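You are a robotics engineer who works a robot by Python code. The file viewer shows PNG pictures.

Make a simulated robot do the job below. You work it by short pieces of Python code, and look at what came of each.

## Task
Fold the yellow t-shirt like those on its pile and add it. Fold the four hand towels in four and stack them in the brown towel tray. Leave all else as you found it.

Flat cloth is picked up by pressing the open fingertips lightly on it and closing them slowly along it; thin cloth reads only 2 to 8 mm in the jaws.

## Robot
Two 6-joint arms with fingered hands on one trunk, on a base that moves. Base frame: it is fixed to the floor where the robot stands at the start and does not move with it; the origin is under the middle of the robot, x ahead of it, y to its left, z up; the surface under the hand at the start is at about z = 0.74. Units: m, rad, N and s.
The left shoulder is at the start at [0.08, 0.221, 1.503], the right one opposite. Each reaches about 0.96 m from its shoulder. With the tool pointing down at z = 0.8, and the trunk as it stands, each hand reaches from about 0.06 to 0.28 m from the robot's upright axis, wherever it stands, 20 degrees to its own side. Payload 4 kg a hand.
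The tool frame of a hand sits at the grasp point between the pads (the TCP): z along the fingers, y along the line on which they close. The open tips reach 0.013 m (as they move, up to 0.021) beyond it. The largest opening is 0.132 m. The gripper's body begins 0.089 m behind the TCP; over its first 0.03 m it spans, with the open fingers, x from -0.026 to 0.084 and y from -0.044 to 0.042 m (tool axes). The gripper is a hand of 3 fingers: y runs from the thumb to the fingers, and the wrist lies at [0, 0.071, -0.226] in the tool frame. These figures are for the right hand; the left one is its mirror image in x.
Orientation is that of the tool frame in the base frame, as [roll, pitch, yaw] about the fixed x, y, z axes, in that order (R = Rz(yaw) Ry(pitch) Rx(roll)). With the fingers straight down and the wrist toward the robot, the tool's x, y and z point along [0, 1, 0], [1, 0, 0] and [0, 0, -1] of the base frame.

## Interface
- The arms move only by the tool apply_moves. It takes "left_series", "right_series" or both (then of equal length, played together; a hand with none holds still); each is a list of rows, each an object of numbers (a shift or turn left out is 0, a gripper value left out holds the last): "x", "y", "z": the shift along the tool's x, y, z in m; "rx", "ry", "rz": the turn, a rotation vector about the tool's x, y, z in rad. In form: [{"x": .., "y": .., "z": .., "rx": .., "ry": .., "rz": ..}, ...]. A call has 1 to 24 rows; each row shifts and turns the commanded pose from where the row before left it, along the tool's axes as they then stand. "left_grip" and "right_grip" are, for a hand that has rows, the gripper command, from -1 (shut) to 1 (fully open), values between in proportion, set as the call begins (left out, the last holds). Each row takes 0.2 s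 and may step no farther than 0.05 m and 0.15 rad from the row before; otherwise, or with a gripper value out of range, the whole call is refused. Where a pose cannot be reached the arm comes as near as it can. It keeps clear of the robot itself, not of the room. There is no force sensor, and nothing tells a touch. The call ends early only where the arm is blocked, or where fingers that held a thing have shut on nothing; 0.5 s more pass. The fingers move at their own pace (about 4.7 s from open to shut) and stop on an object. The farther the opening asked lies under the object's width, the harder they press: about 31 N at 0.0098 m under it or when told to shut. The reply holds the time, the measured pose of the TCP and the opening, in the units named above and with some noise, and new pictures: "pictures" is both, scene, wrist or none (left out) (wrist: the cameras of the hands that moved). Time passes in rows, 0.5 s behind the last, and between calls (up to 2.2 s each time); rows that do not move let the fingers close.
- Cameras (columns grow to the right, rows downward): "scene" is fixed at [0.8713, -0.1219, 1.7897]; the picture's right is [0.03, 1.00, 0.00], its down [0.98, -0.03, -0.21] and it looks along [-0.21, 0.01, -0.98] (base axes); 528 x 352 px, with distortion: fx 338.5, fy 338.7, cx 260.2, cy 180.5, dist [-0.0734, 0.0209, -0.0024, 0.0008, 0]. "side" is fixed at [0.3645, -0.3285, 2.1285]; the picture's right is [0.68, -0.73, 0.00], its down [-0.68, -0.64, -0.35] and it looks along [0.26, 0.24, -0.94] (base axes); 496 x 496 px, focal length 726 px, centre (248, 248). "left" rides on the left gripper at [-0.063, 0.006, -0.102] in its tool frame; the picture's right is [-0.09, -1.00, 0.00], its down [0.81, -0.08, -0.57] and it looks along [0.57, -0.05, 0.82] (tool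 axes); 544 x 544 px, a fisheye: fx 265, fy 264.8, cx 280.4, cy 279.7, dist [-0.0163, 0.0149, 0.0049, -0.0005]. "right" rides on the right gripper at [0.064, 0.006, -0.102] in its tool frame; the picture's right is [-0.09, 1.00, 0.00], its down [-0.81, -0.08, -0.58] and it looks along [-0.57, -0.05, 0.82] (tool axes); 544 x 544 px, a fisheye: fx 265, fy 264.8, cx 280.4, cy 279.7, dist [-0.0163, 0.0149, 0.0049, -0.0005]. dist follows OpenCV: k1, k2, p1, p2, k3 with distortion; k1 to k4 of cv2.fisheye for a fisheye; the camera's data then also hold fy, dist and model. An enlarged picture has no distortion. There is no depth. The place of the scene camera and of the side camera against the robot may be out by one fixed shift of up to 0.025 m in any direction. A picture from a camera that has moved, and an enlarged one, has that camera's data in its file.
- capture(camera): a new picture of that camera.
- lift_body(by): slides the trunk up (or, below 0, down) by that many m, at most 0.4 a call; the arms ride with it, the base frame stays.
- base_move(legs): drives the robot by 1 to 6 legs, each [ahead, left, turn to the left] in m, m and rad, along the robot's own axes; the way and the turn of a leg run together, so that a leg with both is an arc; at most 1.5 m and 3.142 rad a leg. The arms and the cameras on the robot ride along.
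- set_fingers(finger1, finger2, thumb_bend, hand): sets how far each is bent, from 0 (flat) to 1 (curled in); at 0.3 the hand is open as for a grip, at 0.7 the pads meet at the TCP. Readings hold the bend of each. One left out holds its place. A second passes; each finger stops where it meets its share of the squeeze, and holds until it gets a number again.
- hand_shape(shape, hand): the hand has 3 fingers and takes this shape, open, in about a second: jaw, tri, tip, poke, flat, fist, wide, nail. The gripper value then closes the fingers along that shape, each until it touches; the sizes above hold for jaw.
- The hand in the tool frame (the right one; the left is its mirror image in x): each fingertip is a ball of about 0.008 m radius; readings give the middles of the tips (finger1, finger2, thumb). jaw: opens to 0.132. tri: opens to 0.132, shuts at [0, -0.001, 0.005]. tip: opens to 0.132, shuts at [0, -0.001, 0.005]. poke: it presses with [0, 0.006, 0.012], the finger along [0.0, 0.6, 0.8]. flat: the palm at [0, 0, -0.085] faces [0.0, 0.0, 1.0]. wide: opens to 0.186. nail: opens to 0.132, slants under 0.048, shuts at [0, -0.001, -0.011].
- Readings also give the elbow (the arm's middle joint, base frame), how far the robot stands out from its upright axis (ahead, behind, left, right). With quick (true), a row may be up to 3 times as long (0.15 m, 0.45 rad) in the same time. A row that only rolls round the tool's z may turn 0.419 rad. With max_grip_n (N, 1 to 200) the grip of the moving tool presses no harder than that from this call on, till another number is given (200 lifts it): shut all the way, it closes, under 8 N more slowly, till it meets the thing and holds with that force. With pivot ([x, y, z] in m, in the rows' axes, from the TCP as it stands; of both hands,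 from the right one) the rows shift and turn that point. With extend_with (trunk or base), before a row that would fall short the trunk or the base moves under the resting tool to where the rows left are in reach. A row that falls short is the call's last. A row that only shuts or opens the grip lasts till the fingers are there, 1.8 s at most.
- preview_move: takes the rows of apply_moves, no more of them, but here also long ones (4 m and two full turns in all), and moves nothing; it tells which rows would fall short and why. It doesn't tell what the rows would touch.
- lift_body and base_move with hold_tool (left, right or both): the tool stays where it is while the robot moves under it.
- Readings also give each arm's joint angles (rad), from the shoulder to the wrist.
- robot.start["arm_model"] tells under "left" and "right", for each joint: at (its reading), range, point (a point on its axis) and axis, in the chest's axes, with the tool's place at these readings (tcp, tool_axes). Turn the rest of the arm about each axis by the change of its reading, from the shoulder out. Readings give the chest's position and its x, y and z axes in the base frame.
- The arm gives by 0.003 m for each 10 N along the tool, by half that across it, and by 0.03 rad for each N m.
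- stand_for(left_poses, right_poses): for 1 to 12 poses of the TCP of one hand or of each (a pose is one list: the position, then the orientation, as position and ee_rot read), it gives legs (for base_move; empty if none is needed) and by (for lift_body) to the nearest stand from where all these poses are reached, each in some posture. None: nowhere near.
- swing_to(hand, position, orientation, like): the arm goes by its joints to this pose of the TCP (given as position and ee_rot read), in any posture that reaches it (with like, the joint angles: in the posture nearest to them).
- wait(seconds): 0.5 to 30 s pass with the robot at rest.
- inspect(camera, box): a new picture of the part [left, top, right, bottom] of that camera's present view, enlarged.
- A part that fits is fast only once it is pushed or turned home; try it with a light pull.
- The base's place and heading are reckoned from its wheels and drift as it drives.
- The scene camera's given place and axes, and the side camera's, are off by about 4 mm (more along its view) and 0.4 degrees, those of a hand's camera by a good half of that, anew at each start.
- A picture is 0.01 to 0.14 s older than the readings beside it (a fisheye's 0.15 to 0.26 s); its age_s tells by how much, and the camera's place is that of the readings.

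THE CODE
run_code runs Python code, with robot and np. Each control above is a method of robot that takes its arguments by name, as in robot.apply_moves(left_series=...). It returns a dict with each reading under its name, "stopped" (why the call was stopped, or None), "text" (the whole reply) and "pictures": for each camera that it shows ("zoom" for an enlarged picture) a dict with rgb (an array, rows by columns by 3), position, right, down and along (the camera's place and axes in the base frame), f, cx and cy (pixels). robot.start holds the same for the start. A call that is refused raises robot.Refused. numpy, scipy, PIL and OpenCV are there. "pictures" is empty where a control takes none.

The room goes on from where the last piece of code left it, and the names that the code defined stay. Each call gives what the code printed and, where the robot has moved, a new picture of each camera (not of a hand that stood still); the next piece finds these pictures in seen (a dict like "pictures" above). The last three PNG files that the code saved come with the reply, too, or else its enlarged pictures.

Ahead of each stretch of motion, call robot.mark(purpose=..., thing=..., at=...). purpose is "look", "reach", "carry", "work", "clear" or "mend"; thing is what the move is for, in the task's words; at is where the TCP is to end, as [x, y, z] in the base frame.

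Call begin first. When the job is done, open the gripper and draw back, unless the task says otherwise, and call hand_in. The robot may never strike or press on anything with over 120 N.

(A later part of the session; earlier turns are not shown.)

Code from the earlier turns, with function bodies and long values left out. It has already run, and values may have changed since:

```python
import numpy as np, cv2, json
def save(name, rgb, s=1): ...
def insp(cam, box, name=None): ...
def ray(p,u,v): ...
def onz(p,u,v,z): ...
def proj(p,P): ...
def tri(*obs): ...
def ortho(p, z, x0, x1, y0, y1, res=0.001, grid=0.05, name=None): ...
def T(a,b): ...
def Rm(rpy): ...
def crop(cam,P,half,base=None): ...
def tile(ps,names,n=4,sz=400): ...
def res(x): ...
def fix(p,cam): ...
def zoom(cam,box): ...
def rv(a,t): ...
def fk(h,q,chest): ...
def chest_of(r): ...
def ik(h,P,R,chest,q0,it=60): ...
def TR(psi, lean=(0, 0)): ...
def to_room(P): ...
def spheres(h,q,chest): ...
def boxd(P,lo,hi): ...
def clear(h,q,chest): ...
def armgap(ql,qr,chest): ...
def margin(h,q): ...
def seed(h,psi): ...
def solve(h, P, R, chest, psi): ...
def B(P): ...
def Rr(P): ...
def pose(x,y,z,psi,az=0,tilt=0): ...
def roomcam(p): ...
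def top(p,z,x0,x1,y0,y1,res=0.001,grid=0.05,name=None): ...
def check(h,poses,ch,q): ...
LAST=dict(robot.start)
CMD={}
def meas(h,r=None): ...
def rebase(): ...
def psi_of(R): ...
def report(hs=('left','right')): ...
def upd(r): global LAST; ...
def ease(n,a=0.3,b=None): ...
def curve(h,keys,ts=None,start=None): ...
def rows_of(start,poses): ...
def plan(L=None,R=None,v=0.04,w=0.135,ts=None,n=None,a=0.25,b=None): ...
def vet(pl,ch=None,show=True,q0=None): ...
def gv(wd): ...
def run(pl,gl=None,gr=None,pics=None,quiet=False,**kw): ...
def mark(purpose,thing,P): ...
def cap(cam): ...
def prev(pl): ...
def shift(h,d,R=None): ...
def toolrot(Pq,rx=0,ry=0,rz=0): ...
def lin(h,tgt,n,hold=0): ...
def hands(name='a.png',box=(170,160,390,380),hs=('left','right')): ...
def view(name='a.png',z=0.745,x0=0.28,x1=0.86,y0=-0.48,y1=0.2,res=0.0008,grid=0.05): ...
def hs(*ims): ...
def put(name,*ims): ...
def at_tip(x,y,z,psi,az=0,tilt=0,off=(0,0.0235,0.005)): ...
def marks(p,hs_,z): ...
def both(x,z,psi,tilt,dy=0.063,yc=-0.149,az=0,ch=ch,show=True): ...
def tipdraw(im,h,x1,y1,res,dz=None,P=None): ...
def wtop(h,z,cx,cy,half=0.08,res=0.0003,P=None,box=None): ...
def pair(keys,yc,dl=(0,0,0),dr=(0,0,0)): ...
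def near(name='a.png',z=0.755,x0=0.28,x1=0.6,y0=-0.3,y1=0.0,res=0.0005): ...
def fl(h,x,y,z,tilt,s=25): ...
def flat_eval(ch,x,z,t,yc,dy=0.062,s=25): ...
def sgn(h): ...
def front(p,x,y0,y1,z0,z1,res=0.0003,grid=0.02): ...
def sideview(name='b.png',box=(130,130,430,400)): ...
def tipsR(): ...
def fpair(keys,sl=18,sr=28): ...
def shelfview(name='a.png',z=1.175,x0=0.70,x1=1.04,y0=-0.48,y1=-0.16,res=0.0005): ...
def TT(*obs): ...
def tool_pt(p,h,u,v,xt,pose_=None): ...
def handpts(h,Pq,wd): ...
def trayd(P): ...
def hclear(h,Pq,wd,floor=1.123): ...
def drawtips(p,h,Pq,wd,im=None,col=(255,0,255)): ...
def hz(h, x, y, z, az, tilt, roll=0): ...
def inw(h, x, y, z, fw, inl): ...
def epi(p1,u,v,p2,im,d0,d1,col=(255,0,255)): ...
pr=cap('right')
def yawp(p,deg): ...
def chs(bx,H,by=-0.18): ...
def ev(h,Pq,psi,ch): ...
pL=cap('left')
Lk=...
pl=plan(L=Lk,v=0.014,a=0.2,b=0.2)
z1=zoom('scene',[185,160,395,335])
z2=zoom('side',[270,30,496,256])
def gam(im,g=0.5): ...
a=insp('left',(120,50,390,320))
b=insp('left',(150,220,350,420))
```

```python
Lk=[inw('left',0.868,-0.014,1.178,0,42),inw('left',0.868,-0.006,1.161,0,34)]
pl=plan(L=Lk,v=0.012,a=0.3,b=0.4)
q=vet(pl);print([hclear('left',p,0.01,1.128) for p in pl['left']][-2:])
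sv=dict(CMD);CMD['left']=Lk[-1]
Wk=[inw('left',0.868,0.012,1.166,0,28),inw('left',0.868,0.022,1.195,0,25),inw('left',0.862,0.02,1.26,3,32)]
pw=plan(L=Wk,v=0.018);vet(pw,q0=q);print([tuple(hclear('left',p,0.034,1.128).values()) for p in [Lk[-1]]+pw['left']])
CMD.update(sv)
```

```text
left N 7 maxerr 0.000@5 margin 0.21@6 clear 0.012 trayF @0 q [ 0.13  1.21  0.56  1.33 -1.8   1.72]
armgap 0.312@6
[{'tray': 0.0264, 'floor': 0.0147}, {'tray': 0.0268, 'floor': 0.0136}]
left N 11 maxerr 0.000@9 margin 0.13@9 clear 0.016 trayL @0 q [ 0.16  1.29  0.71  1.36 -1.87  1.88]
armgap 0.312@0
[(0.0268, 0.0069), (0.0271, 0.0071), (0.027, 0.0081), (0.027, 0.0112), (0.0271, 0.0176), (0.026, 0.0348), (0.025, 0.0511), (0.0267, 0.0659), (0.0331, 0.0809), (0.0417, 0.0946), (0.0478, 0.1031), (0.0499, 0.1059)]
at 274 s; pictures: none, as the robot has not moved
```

```python
mark('carry','blue hand towel',Lk[-1])
run(pl,quiet=True)
mark('clear','blue hand towel',Wk[-1])
run({'left':[CMD['left']]*3},gl=0.034,quiet=True)
pw=plan(L=Wk,v=0.018)
r=run(pw)
shelfview('b.png',1.142,0.72,1.02,-0.22,0.16)
```

```text
left [0.8621 0.0195 1.26  ] psi 88 err mm [ 0.1 -0.5  0. ] rot [0.003 0.    0.004] w 0.0346 [0.6, 0.6, 0.59] tipz [1.2432 1.2418 1.2703]
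t 280.9 chest [0.1001, -0.1801, 1.3731] stopped None
at 281 s; pictures: scene, left, side, b.png
```

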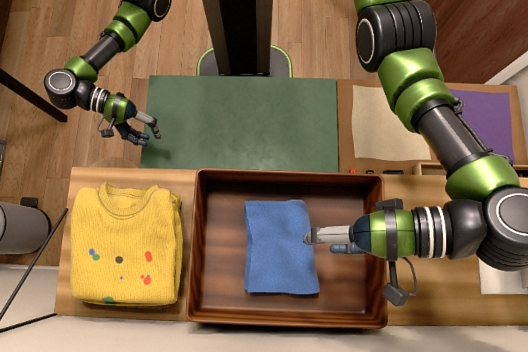

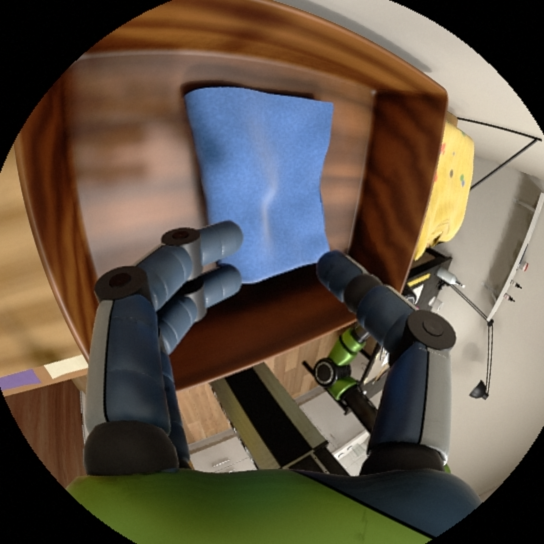

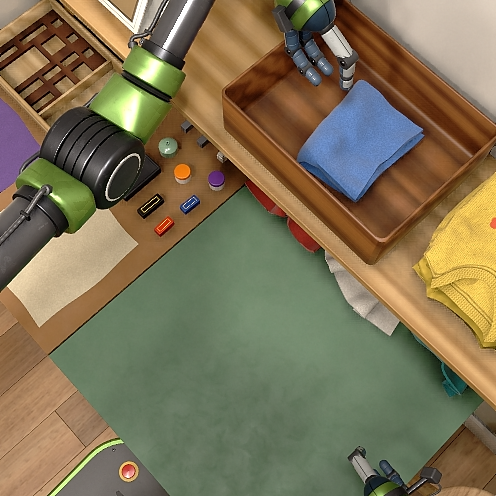

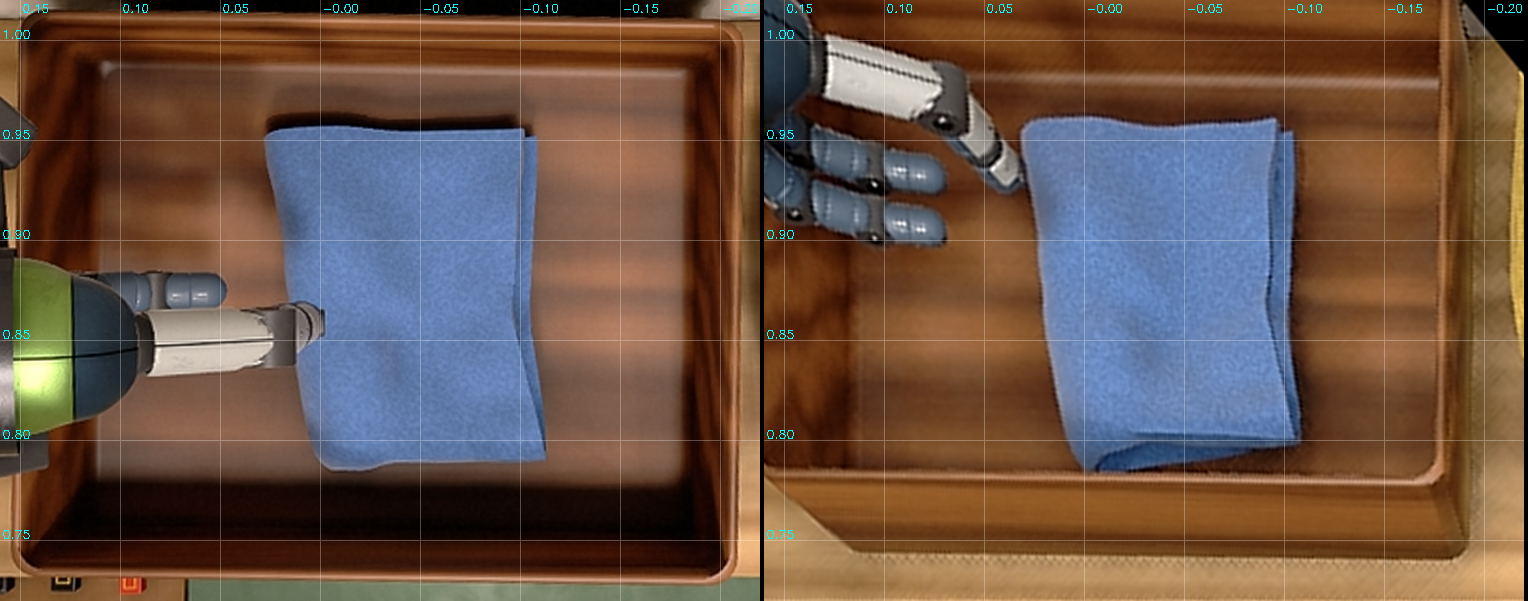

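```python
a=top(pr,0.752,0.74,1.03,-0.48,0.2,0.0006,0.05)
b=insp('right',(90,0,430,130))
zs=zoom('side',[230,170,496,420])
put('a.png',a)
put('b.png',top(b,0.752,0.74,1.03,-0.48,0.2,0.0006,0.05))
put('c.png',top(zs,0.75,0.74,0.92,-0.48,0.2,0.0006,0.05))
```

```text
at 281 s; pictures: a.png, b.png, c.png
```

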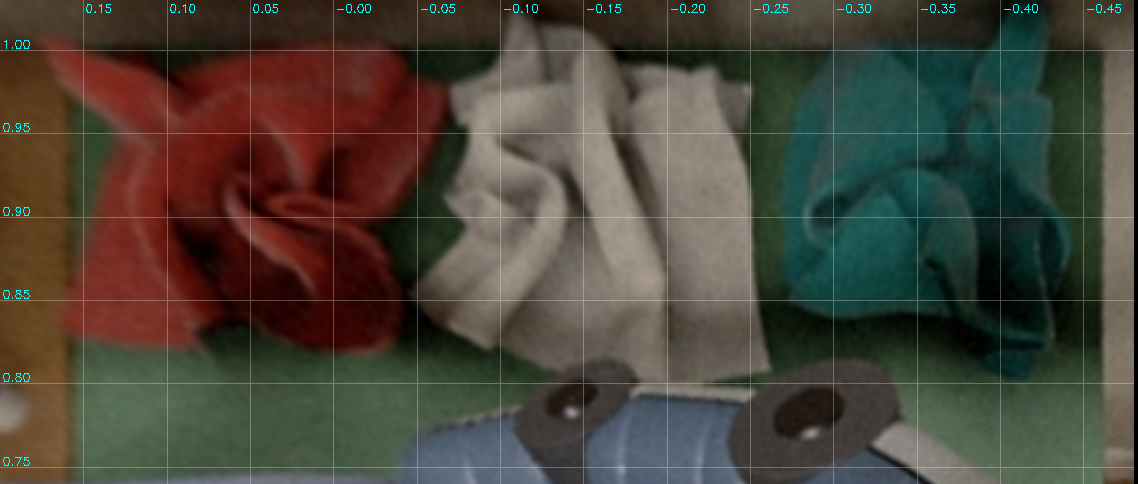

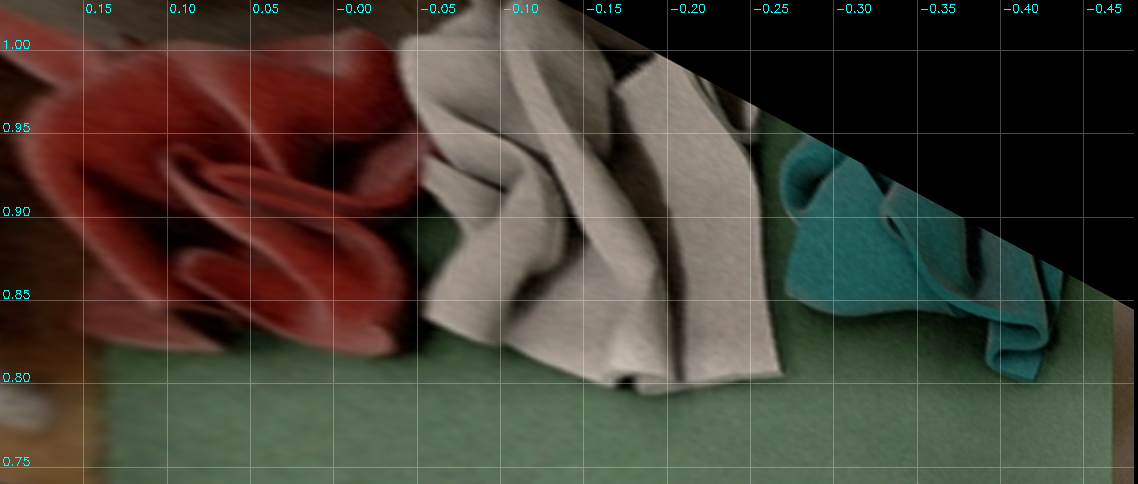

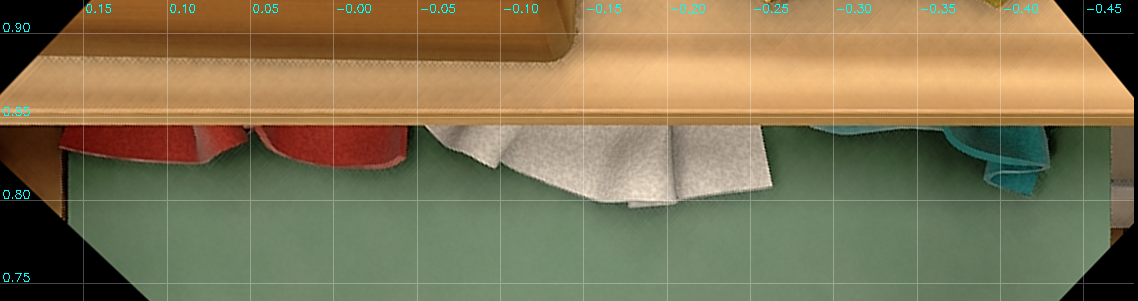

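```python
zs=zoom('side',[315,245,410,340]);b=insp('right',(155,0,275,100))
put('a.png',zs['rgb'],b['rgb'])
zt=zoom('side',[410,330,480,400]);c=insp('right',(260,0,410,70))
put('b.png',gam(zt['rgb'],0.7),gam(c['rgb'],0.7))
zr=zoom('side',[240,175,325,260]);d=insp('right',(95,10,185,120))
put('c.png',gam(zr['rgb'],0.7),gam(d['rgb'],0.7))
```

```text
at 281 s; pictures: a.png, b.png, c.png
```

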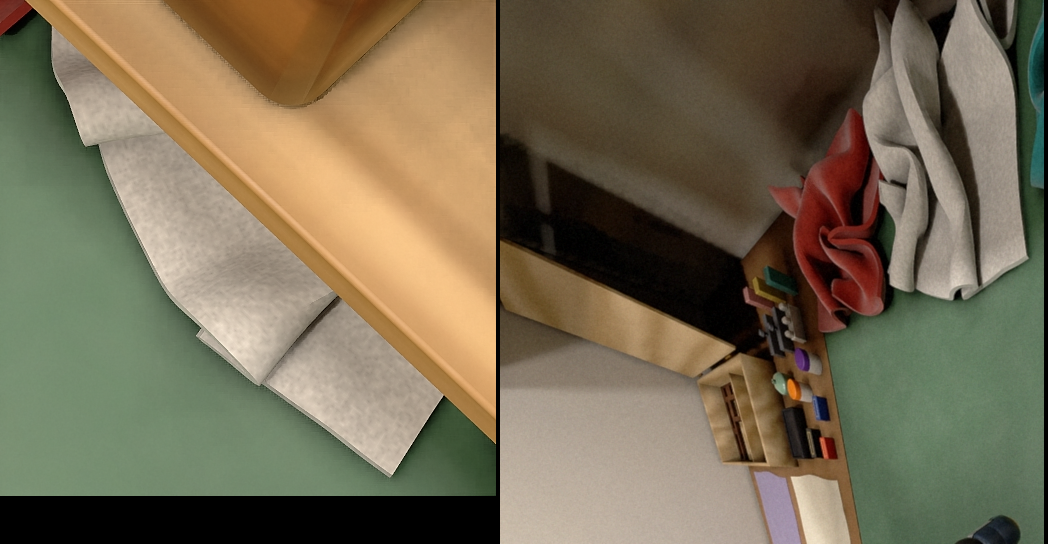

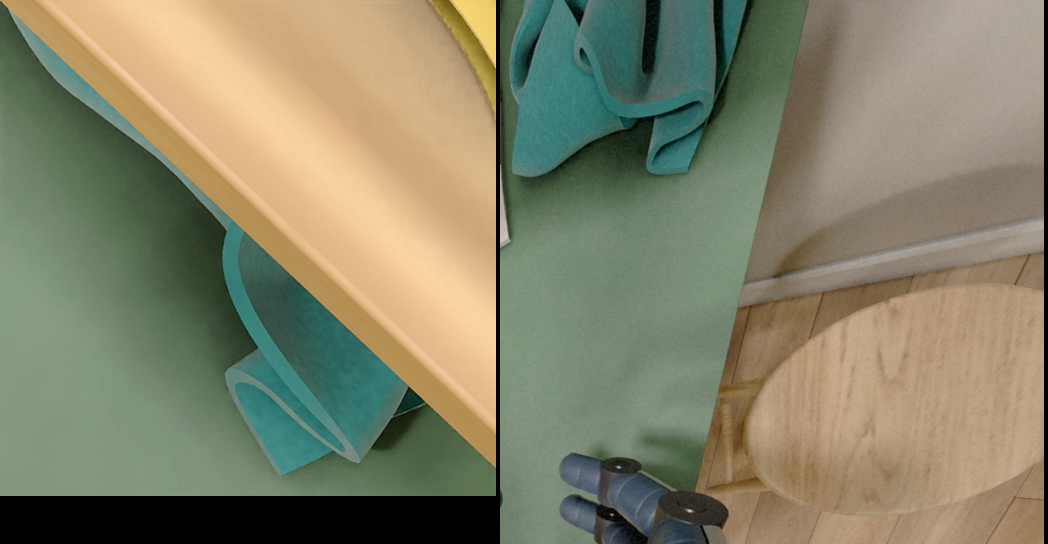

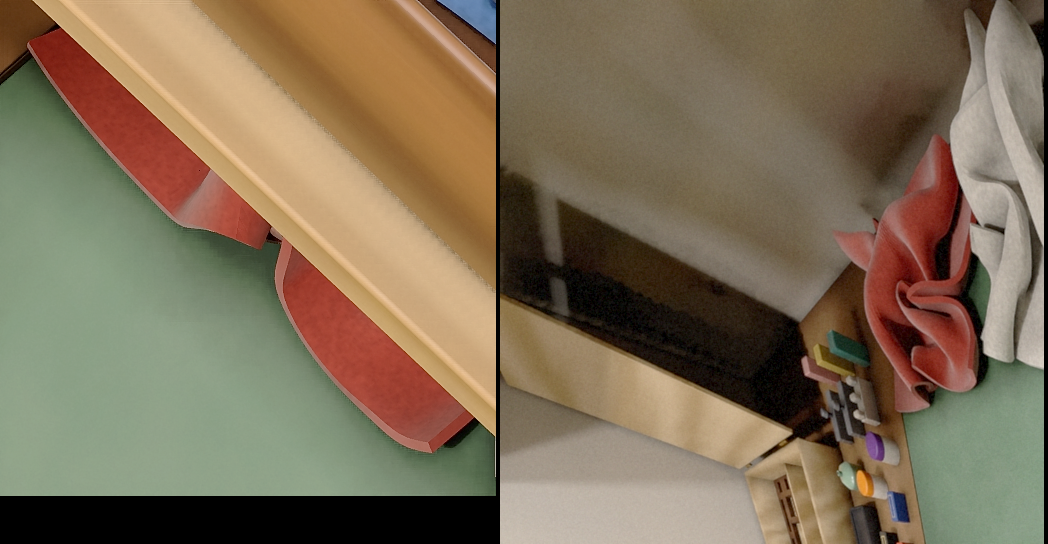

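```python
for H in(1.25,1.28,1.31,1.34,1.373):
    ch=chs(0.098,H);out=[]
    for nm,h,Pq,psi in [('white','right',pose(0.83,-0.243,0.757,-140),-140),('white+5','right',pose(0.82,-0.243,0.80,-140),-140),('teal','right',pose(0.83,-0.40,0.757,-140),-140),('red','left',pose(0.85,0.14,0.757,140),140),
        ('tray hi','left',inw('left',0.868,-0.11,1.255,0,55),90),('tray lo','left',inw('left',0.868,-0.006,1.18,0,36),90)]:
        e,m,c,q=ev(h,Pq,psi,ch);out.append('%s e%.3f m%.2f c%.3f %s'%(nm,e,m,*c))
    print(H,' | '.join(out))
```

```text
1.25 white e0.000 m0.44 c0.048 table | white+5 e0.000 m0.39 c0.020 shelf | teal e0.000 m0.69 c0.048 table | red e0.000 m0.74 c0.048 table | tray hi e0.000 m0.39 c-0.003 trayF | tray lo e0.000 m0.18 c0.010 trayF
1.28 white e0.000 m0.48 c0.048 table | white+5 e0.000 m0.42 c0.020 shelf | teal e0.000 m0.74 c0.048 table | red e0.000 m0.60 c0.048 table | tray hi e0.000 m0.39 c0.001 trayF | tray lo e0.000 m0.18 c0.012 trayF
1.31 white e0.000 m0.52 c0.048 table | white+5 e0.000 m0.45 c0.019 shelf | teal e0.000 m0.79 c0.048 table | red e0.000 m0.35 c0.048 table | tray hi e0.000 m0.38 c0.005 trayF | tray lo e0.000 m0.19 c0.016 trayF
1.34 white e0.000 m0.58 c0.048 table | white+5 e0.000 m0.48 c0.019 shelf | teal e0.000 m0.80 c0.048 table | red e0.015 m0.36 c0.043 shelf | tray hi e0.000 m0.38 c0.011 trayF | tray lo e0.000 m0.19 c0.021 trayF
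1.373 white e0.000 m0.54 c0.048 table | white+5 e0.000 m0.54 c0.018 shelf | teal e0.000 m0.61 c0.048 table | red e0.034 m0.40 c0.039 shelf | tray hi e0.000 m0.37 c0.018 trayF | tray lo e0.000 m0.21 c0.027 trayL
at 281 s; pictures: none, as the robot has not moved
```

```python
G=toolrot(pose(0.828,-0.236,0.7545,-150),rx=-0.018)
Rk=[pose(0.68,-0.31,0.83,-112,30,18),pose(0.775,-0.255,0.79,-140,15,6),(G[0]+[0,0,0.017],G[1])]
Lk=[inw('left',0.83,0.015,1.30,10,38),inw('left',0.68,0.01,1.29,25,45),inw('left',0.60,0.0,1.16,35,50),hz('left',0.58,0.0,1.0,-50,70,-60)]
for k in Lk: print(np.round(Rr(k[1].T),2).tolist())
pl=plan(L=Lk,R=Rk,v=0.04,a=0.25,b=0.35)
q=vet(pl);prev(pl)
print([hclear('left',p,0.035)['tray'] for p in pl['left']])
```

```text
[[-0.98, 0.0, -0.17], [0.11, 0.79, -0.61], [0.14, -0.62, -0.78]]
[[-0.91, 0.0, -0.42], [0.3, 0.71, -0.64], [0.3, -0.71, -0.64]]
[[-0.82, 0.0, -0.57], [0.44, 0.64, -0.63], [0.37, -0.77, -0.53]]
[[-0.77, -0.43, -0.47], [0.19, 0.55, -0.81], [0.6, -0.72, -0.34]]
left N 22 maxerr 0.000@20 margin 0.13@1 clear 0.063 trayL @0 q [ 0.44 -0.16  1.91  1.85 -1.65  1.27]
right N 22 maxerr 0.000@1 margin 0.09@0 clear 0.040 shelf @16 q [-0.16  0.66  0.73  0.29 -0.75  2.68]
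armgap 0.268@21
every row is in reach
left fingertips at the last pose, as now bent (base frame): [[0.598, -0.015, 0.983], [0.579, -0.024, 0.972], [0.576, -0.046, 1.019]]
right fingertips at the last pose, as now bent (base frame): [[0.801, -0.298, 0.766], [0.791, -0.276, 0.766], [0.836, -0.266, 0.767]]
[0.0519, 0.0589, 0.0703, 0.0789, 0.0677, 0.0476, 0.0414, 0.0496, 0.0604, 0.0684, 0.0804, 0.0968, 0.1054, 0.1104, 0.1215, 0.1282, 0.1318, 0.1342, 0.1356, 0.1364, 0.1367, 0.1368]
at 281 s; pictures: scene, side
```

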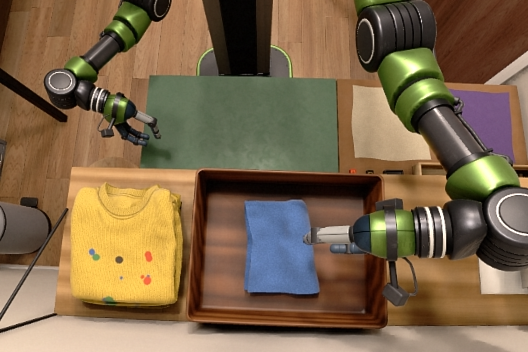

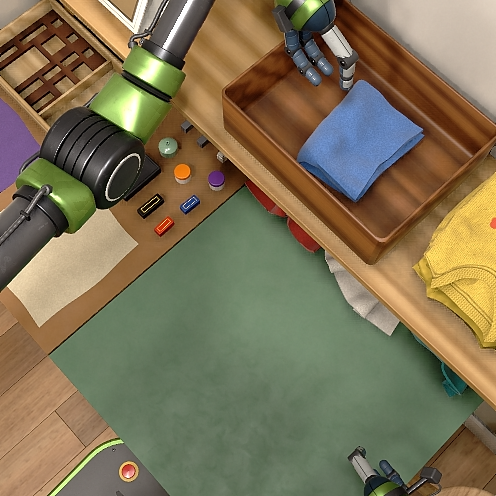

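```python
Lk=[inw('left',0.83,0.015,1.30,10,38),inw('left',0.68,0.01,1.29,32,42),hz('left',0.615,0.0,1.15,-45,72,-18),hz('left',0.60,-0.01,0.99,-45,78,0)]
for k in Lk: print(np.round(Rr(k[1].T),2).tolist())
pl=plan(L=Lk,R=Rk,v=0.04,a=0.25,b=0.35)
q=vet(pl);prev(pl)
print([hclear('left',p,0.035)['tray'] for p in pl['left']])
```

```text
[[-0.98, 0.0, -0.17], [0.11, 0.79, -0.61], [0.14, -0.62, -0.78]]
[[-0.85, 0.0, -0.53], [0.35, 0.74, -0.57], [0.39, -0.67, -0.63]]
[[-0.43, -0.01, -0.9], [0.6, 0.74, -0.29], [0.67, -0.67, -0.31]]
[[-0.15, 0.15, -0.98], [0.71, 0.71, 0.0], [0.69, -0.69, -0.21]]
left N 24 maxerr 0.000@0 margin 0.06@21 clear 0.063 trayL @0 q [ 0.37 -0.07  1.87  1.48 -1.94  0.32]
right N 24 maxerr 0.000@1 margin 0.09@0 clear 0.040 shelf @17 q [-0.16  0.66  0.73  0.29 -0.75  2.68]
armgap 0.255@23
every row is in reach
left fingertips at the last pose, as now bent (base frame): [[0.623, -0.029, 1.0], [0.619, -0.025, 0.977], [0.583, -0.06, 0.989]]
right fingertips at the last pose, as now bent (base frame): [[0.801, -0.298, 0.766], [0.791, -0.276, 0.766], [0.836, -0.266, 0.767]]
[0.0517, 0.058, 0.0684, 0.0781, 0.0727, 0.0525, 0.0418, 0.0491, 0.0589, 0.0647, 0.0671, 0.072, 0.0814, 0.0895, 0.0954, 0.1, 0.1037, 0.1066, 0.1085, 0.1097, 0.1103, 0.1106, 0.1107, 0.1107]
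at 281 s; pictures: scene, side
```

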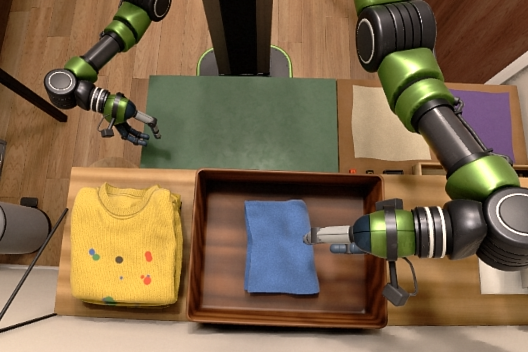

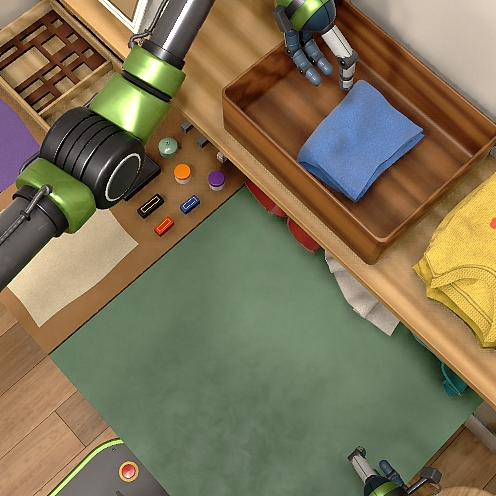

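```python
Lk[-1]=hz('left',0.60,-0.01,0.99,-40,78,0)
pl=plan(L=Lk,R=Rk,v=0.04,w=0.14,a=0.25,b=0.35);print(len(pl['left']))
mark('reach','white hand towel',Rk[-1])
r=run(pl,gr=0.027,gl=0.04)
put('a.png',wtop('right',0.745,0.835,-0.235,half=0.07,res=0.00025),insp('right',(150,130,410,390))['rgb'])
```

```text
24
left [ 0.6002 -0.0102  0.9904] psi 50 err mm [ 0.2 -0.2  0.4] rot [ 0.002  0.002 -0.002] w 0.0397 [0.58, 0.58, 0.58] tipz [1.0006 0.9773 0.9901]
right [ 0.8293 -0.2355  0.7702] psi -150 err mm [ 1.3  0.5 -1.3] rot [ 0.    -0.     0.001] w 0.026 [0.62, 0.62, 0.62] tipz [0.7652 0.7655 0.7654]
t 287.2 chest [0.0994, -0.1796, 1.3731] stopped None
at 287 s; pictures: scene, right, left, side, a.png
```

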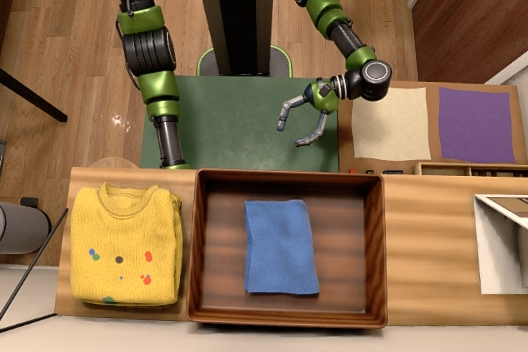

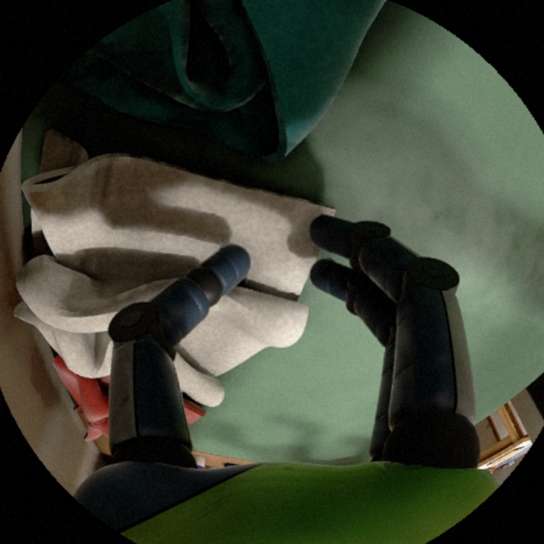

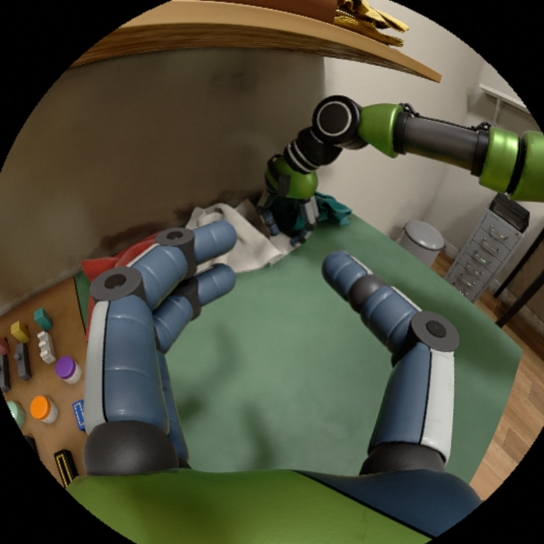

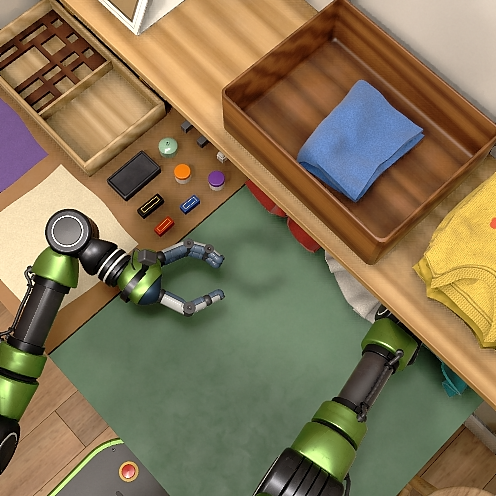

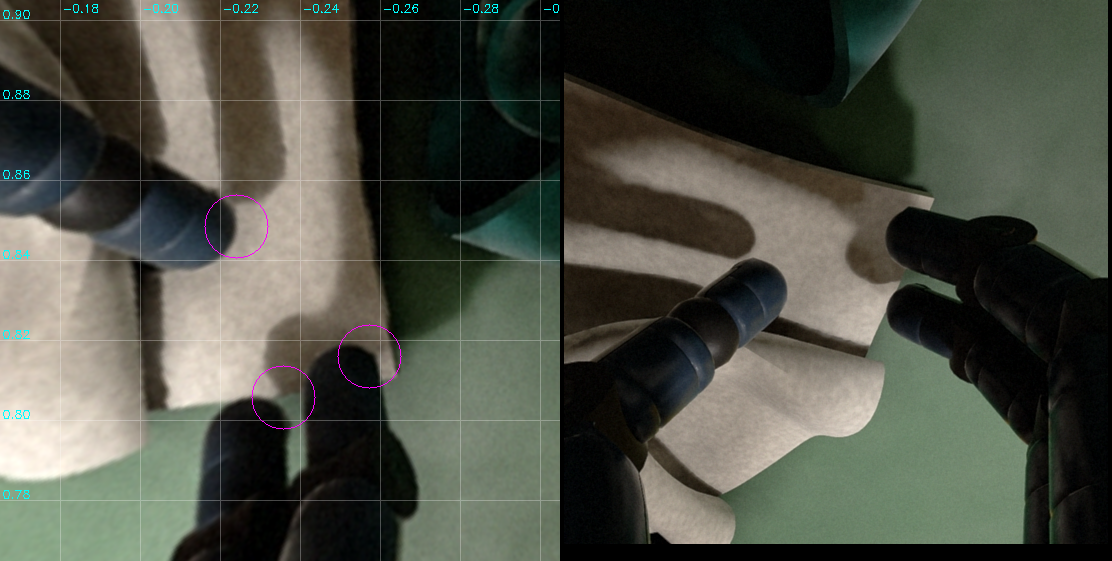

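```python
G=toolrot(pose(0.830,-0.2365,0.7552,-150),rx=-0.018)
mark('reach','white hand towel',G)
r=run({'right':lin('right',G,3)})
if Rr(meas('right')[0])[2]-0.7552>-0.0005:
    r=run({'right':[G]*6},gr=0.0)
put('a.png',gam(insp('right',(150,130,410,390))['rgb'],0.7))
```

```text
right [ 0.8315 -0.2361  0.7571] psi -150 err mm [1.5 0.4 1.9] rot [ 0.002 -0.004  0.001] w 0.0262 [0.62, 0.62, 0.62] tipz [0.752  0.7523 0.7528]
t 288.3 chest [0.0979, -0.1794, 1.3733] stopped None
right [ 0.8311 -0.2363  0.7545] psi -150 err mm [ 1.1  0.2 -0.7] rot [ 0.001 -0.002  0.001] w 0.0 [0.75, 0.74, 0.77] tipz [0.7523 0.752  0.7548]
t 291.1 chest [0.0992, -0.1796, 1.3731] stopped None
at 291 s; pictures: scene, right, side, a.png
```

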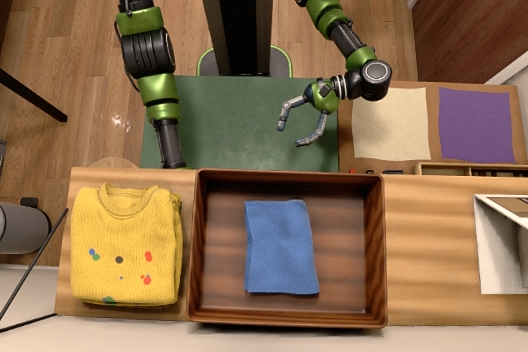

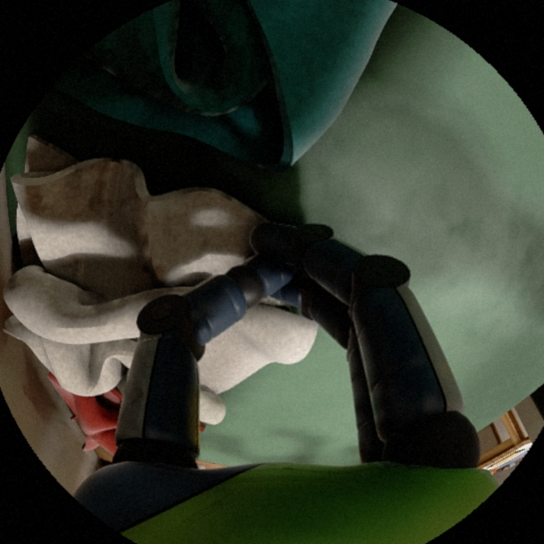

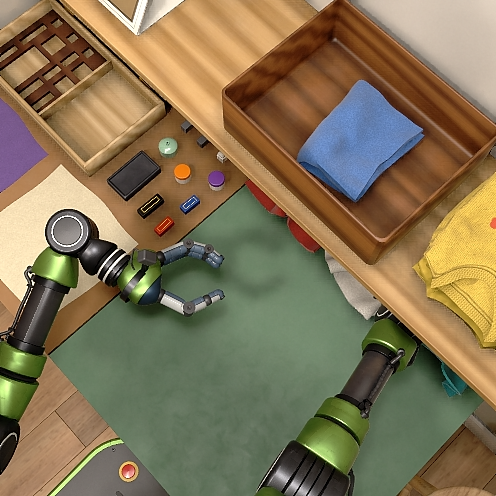

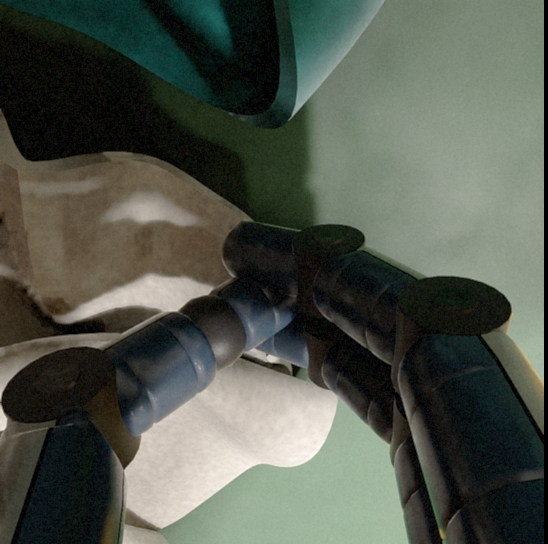

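```python
print(LAST['right_fingertips'])
a=insp('left',(225,175,345,275));b=insp('right',(0,110,340,420))
put('a.png',gam(a['rgb'],0.7),gam(b['rgb'],0.6))
```

```text
[[0.0119, -0.0038, 0.0021], [-0.0118, -0.0025, 0.0025], [0.0, -0.0017, -0.0003]]
at 291 s; pictures: a.png
```

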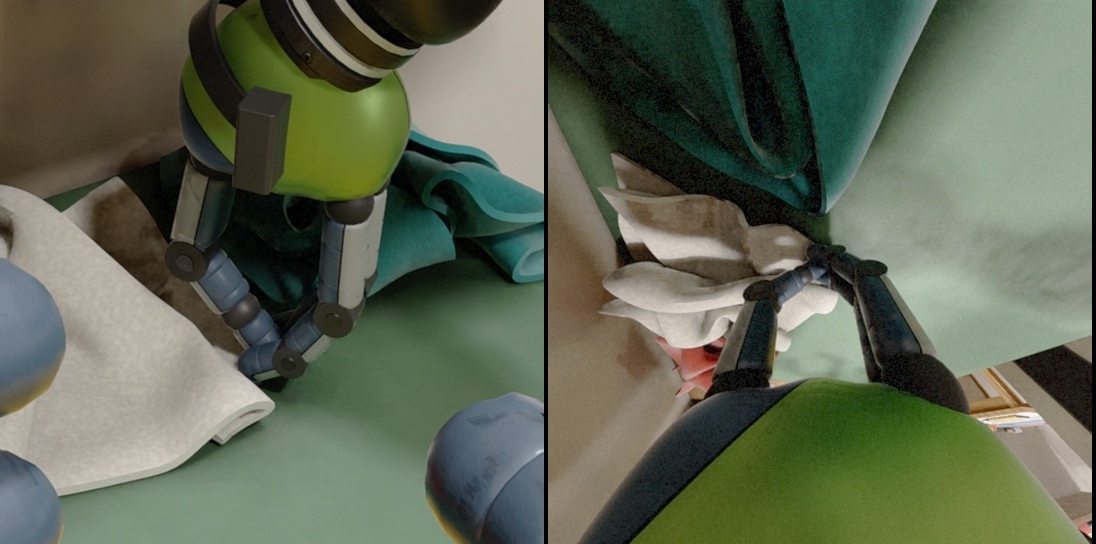

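```python
mark('mend','white hand towel',G)
r=run({'right':[G]*5},gr=0.03)
print(LAST['right_fingertips'])
put('a.png',gam(wtop('right',0.745,0.835,-0.235,half=0.07,res=0.00025),0.7),gam(insp('right',(150,130,410,390))['rgb'],0.7))
```

```text
right [ 0.832  -0.2357  0.7565] psi -150 err mm [2.  0.8 1.3] rot [ 0.004 -0.006  0.001] w 0.0306 [0.61, 0.61, 0.61] tipz [0.7514 0.7519 0.7529]
t 293.4 chest [0.0985, -0.1795, 1.3732] stopped None
[[0.0112, 0.0227, 0.0053], [-0.0115, 0.0234, 0.0048], [0.0002, -0.025, 0.0033]]
at 293 s; pictures: scene, right, side, a.png
```

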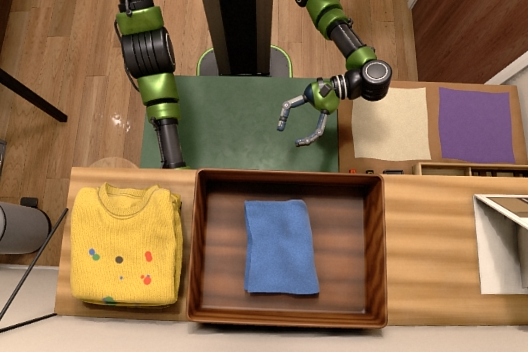

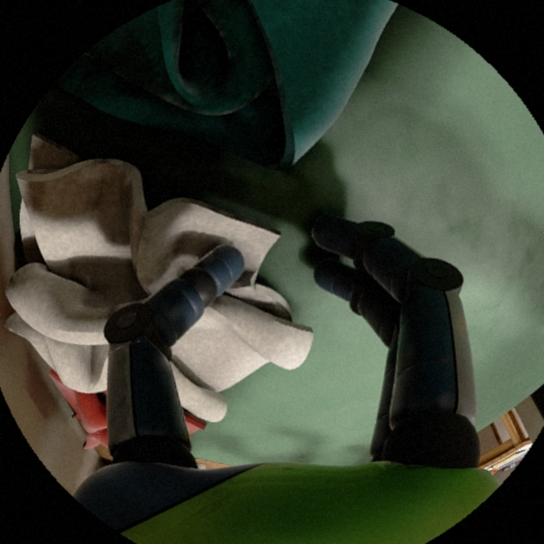

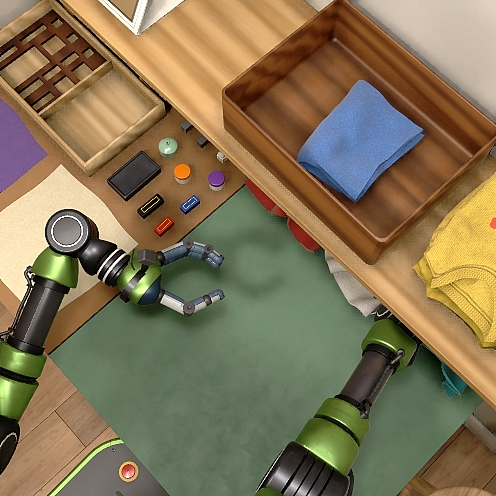

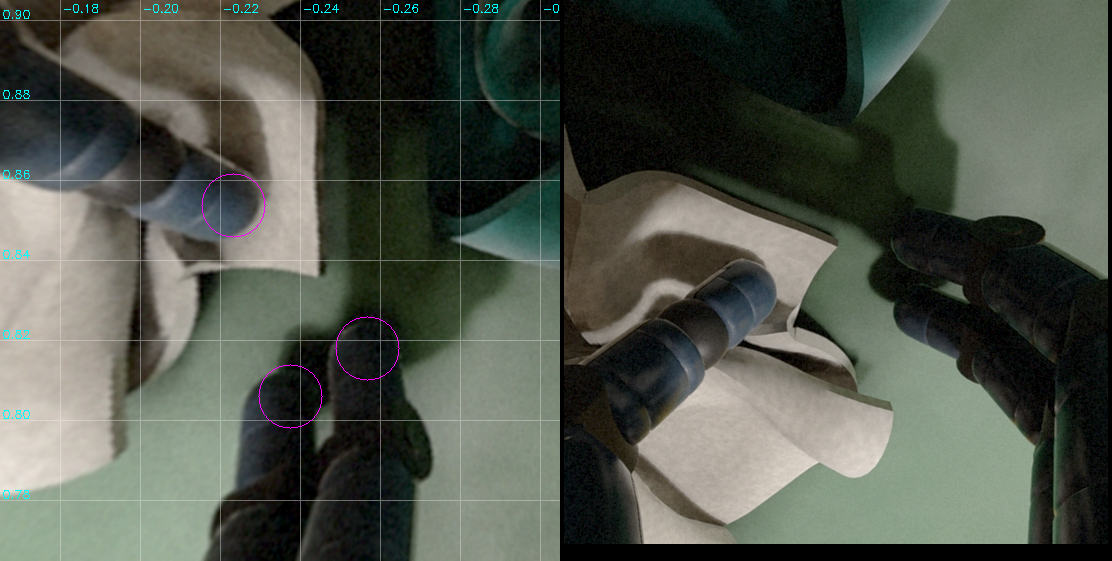

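```python
G=toolrot(pose(0.854,-0.226,0.7552,-160),rx=-0.04)
c0=CMD['right']
Rk=[(c0[0]+[0,0,0.014],c0[1]),(G[0]+[0,0,0.016],G[1]),G]
pl=plan(R=Rk,v=0.012,a=0.15,b=0.3)
q=vet(pl);prev(pl)
```

```text
right N 7 maxerr 0.019@6 margin 0.08@6 clear 0.015 shelf @4 q [-0.18  0.91  0.2   0.15 -0.46  2.92]
armgap 0.245@6
right hand would fall short: row 6, 7 (row 6: the arm is stretched; short by 0.01 m and 0.0 rad; the last pose is in reach with the trunk moved by -0.15 m; with extend_with the robot looks for a place from which the rows are in reach)
right fingertips at the last pose, as now bent (base frame): [[0.824, -0.286, 0.751], [0.817, -0.263, 0.751], [0.866, -0.261, 0.75]]
at 293 s; pictures: scene, side
```

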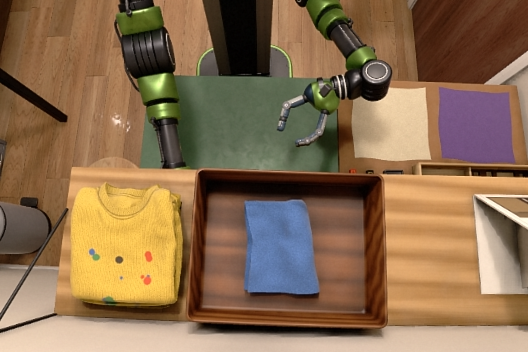

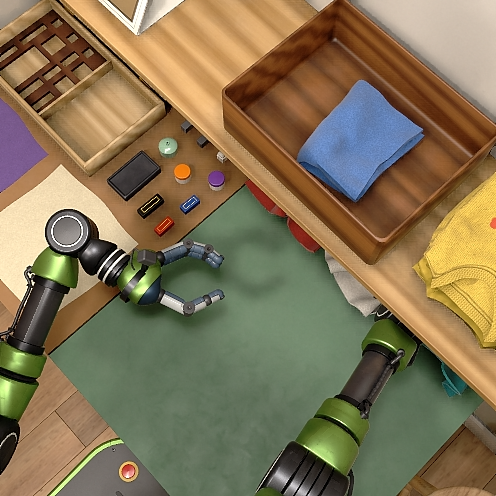

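```python
mark('mend','white hand towel',G)
up=toolrot(pose(0.836,-0.232,0.772,-155),rx=-0.03)
run({'right':lin('right',up,2)},gr=0.04,quiet=True)
r=upd(robot.lift_body(by=-0.05,hold_tool='right'));print(r['stopped']);rebase();report()
pl=plan(R=[(G[0]+[0,0,0.014],G[1])],v=0.012)
q=vet({'right':pl['right']+[G]})
```

```text
None
left [ 0.5999 -0.0104  0.9404] psi 50 err mm [0. 0. 0.] rot [0. 0. 0.] w 0.0397 [0.58, 0.58, 0.58] tipz [0.9506 0.9273 0.9401]
right [ 0.8369 -0.2317  0.7716] psi -155 err mm [0. 0. 0.] rot [0. 0. 0.] w 0.039 [0.58, 0.58, 0.58] tipz [0.7671 0.7674 0.7655]
t 296.0 chest [0.0992, -0.1796, 1.3236] stopped None
right N 3 maxerr 0.000@2 margin 0.02@1 clear 0.047 table @2 q [-0.18  0.77  0.62  0.11 -0.74  2.97]
armgap 0.242@2
at 296 s; pictures: scene, right, left, side
```

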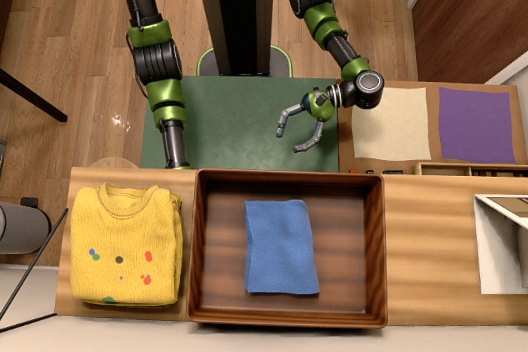

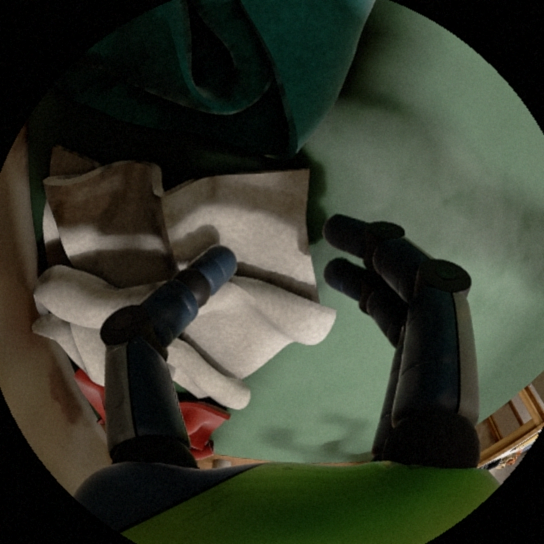

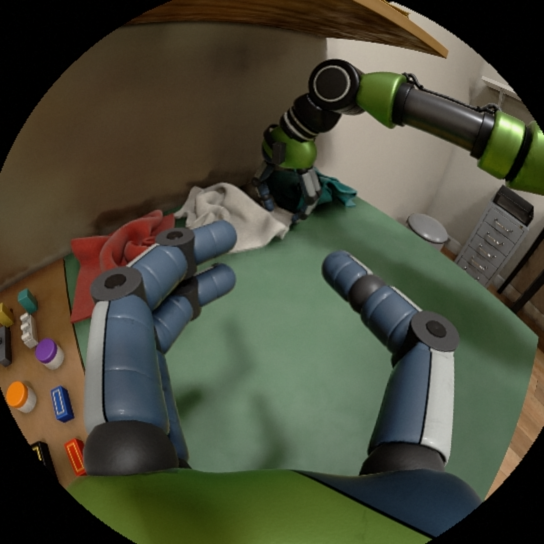

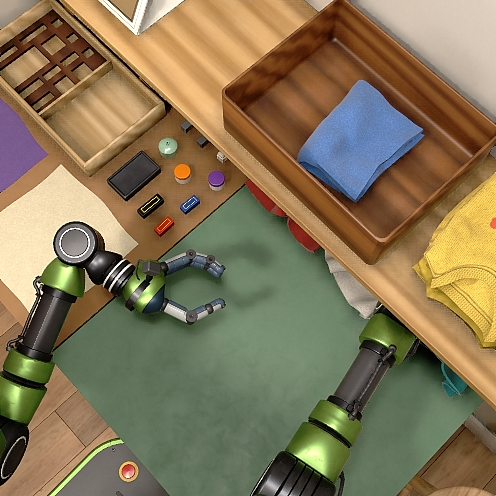

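```python
put('a.png',gam(wtop('right',0.746,0.845,-0.24,half=0.07,res=0.00025),0.7),gam(insp('right',(130,120,390,380))['rgb'],0.7))
a=insp('right',(270,140,340,210));b=insp('left',(240,170,340,270))
put('b.png',gam(a['rgb'],0.6),gam(b['rgb'],0.7))
```

```text
at 296 s; pictures: a.png, b.png
```

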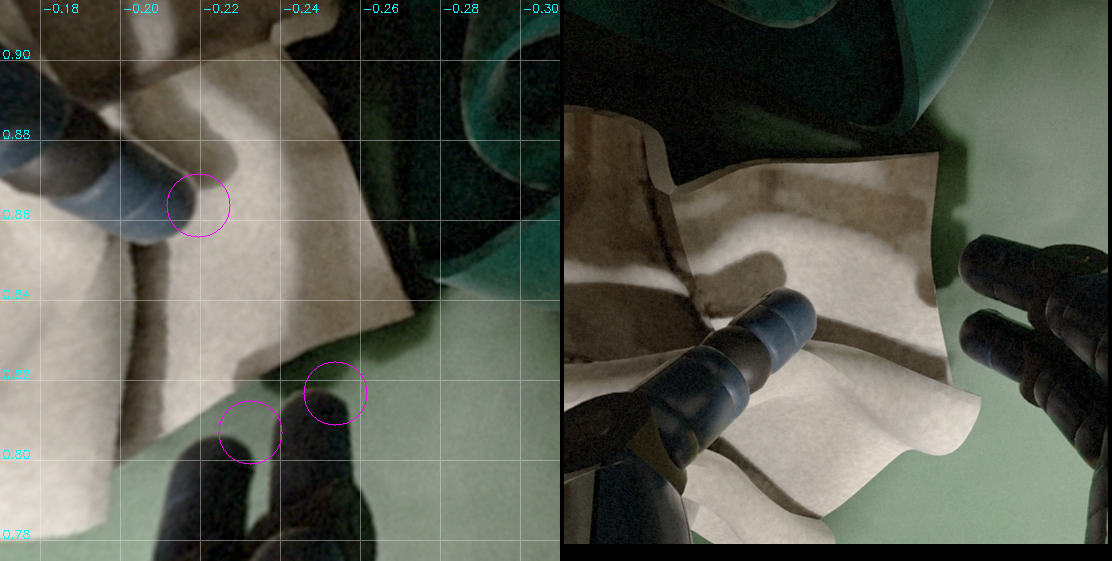

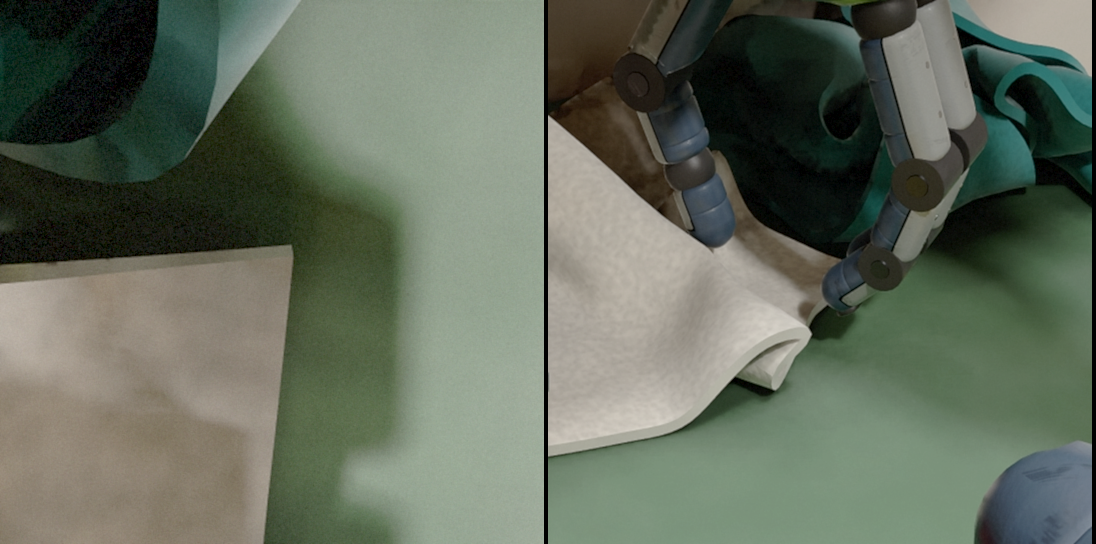

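```python
G=toolrot(pose(0.855,-0.243,0.7555,-153),rx=-0.042)
pl=plan(R=[(G[0]+[0,0,0.013],G[1]),G],v=0.01,b=0.4)
q=vet(pl)
mark('reach','white hand towel',G)
r=run(pl,gr=0.036)
print(LAST['right_fingertips'])
put('a.png',gam(wtop('right',0.746,0.855,-0.24,half=0.07,res=0.00025),0.7),gam(insp('right',(150,130,410,390))['rgb'],0.7))
```

```text
right N 7 maxerr 0.000@4 margin 0.15@0 clear 0.048 table @6 q [-0.14  0.77  0.63  0.24 -0.77  2.75]
armgap 0.247@0
right [ 0.8562 -0.2428  0.7573] psi -153 err mm [1.2 0.2 1.8] rot [ 0.005 -0.003 -0.   ] w 0.0354 [0.59, 0.59, 0.6] tipz [0.7533 0.7541 0.7521]
t 298.0 chest [0.0987, -0.1795, 1.3236] stopped None
[[0.0116, 0.0259, 0.0049], [-0.0119, 0.0254, 0.0042], [-0.0004, -0.0264, 0.0042]]
at 298 s; pictures: scene, right, side, a.png
```

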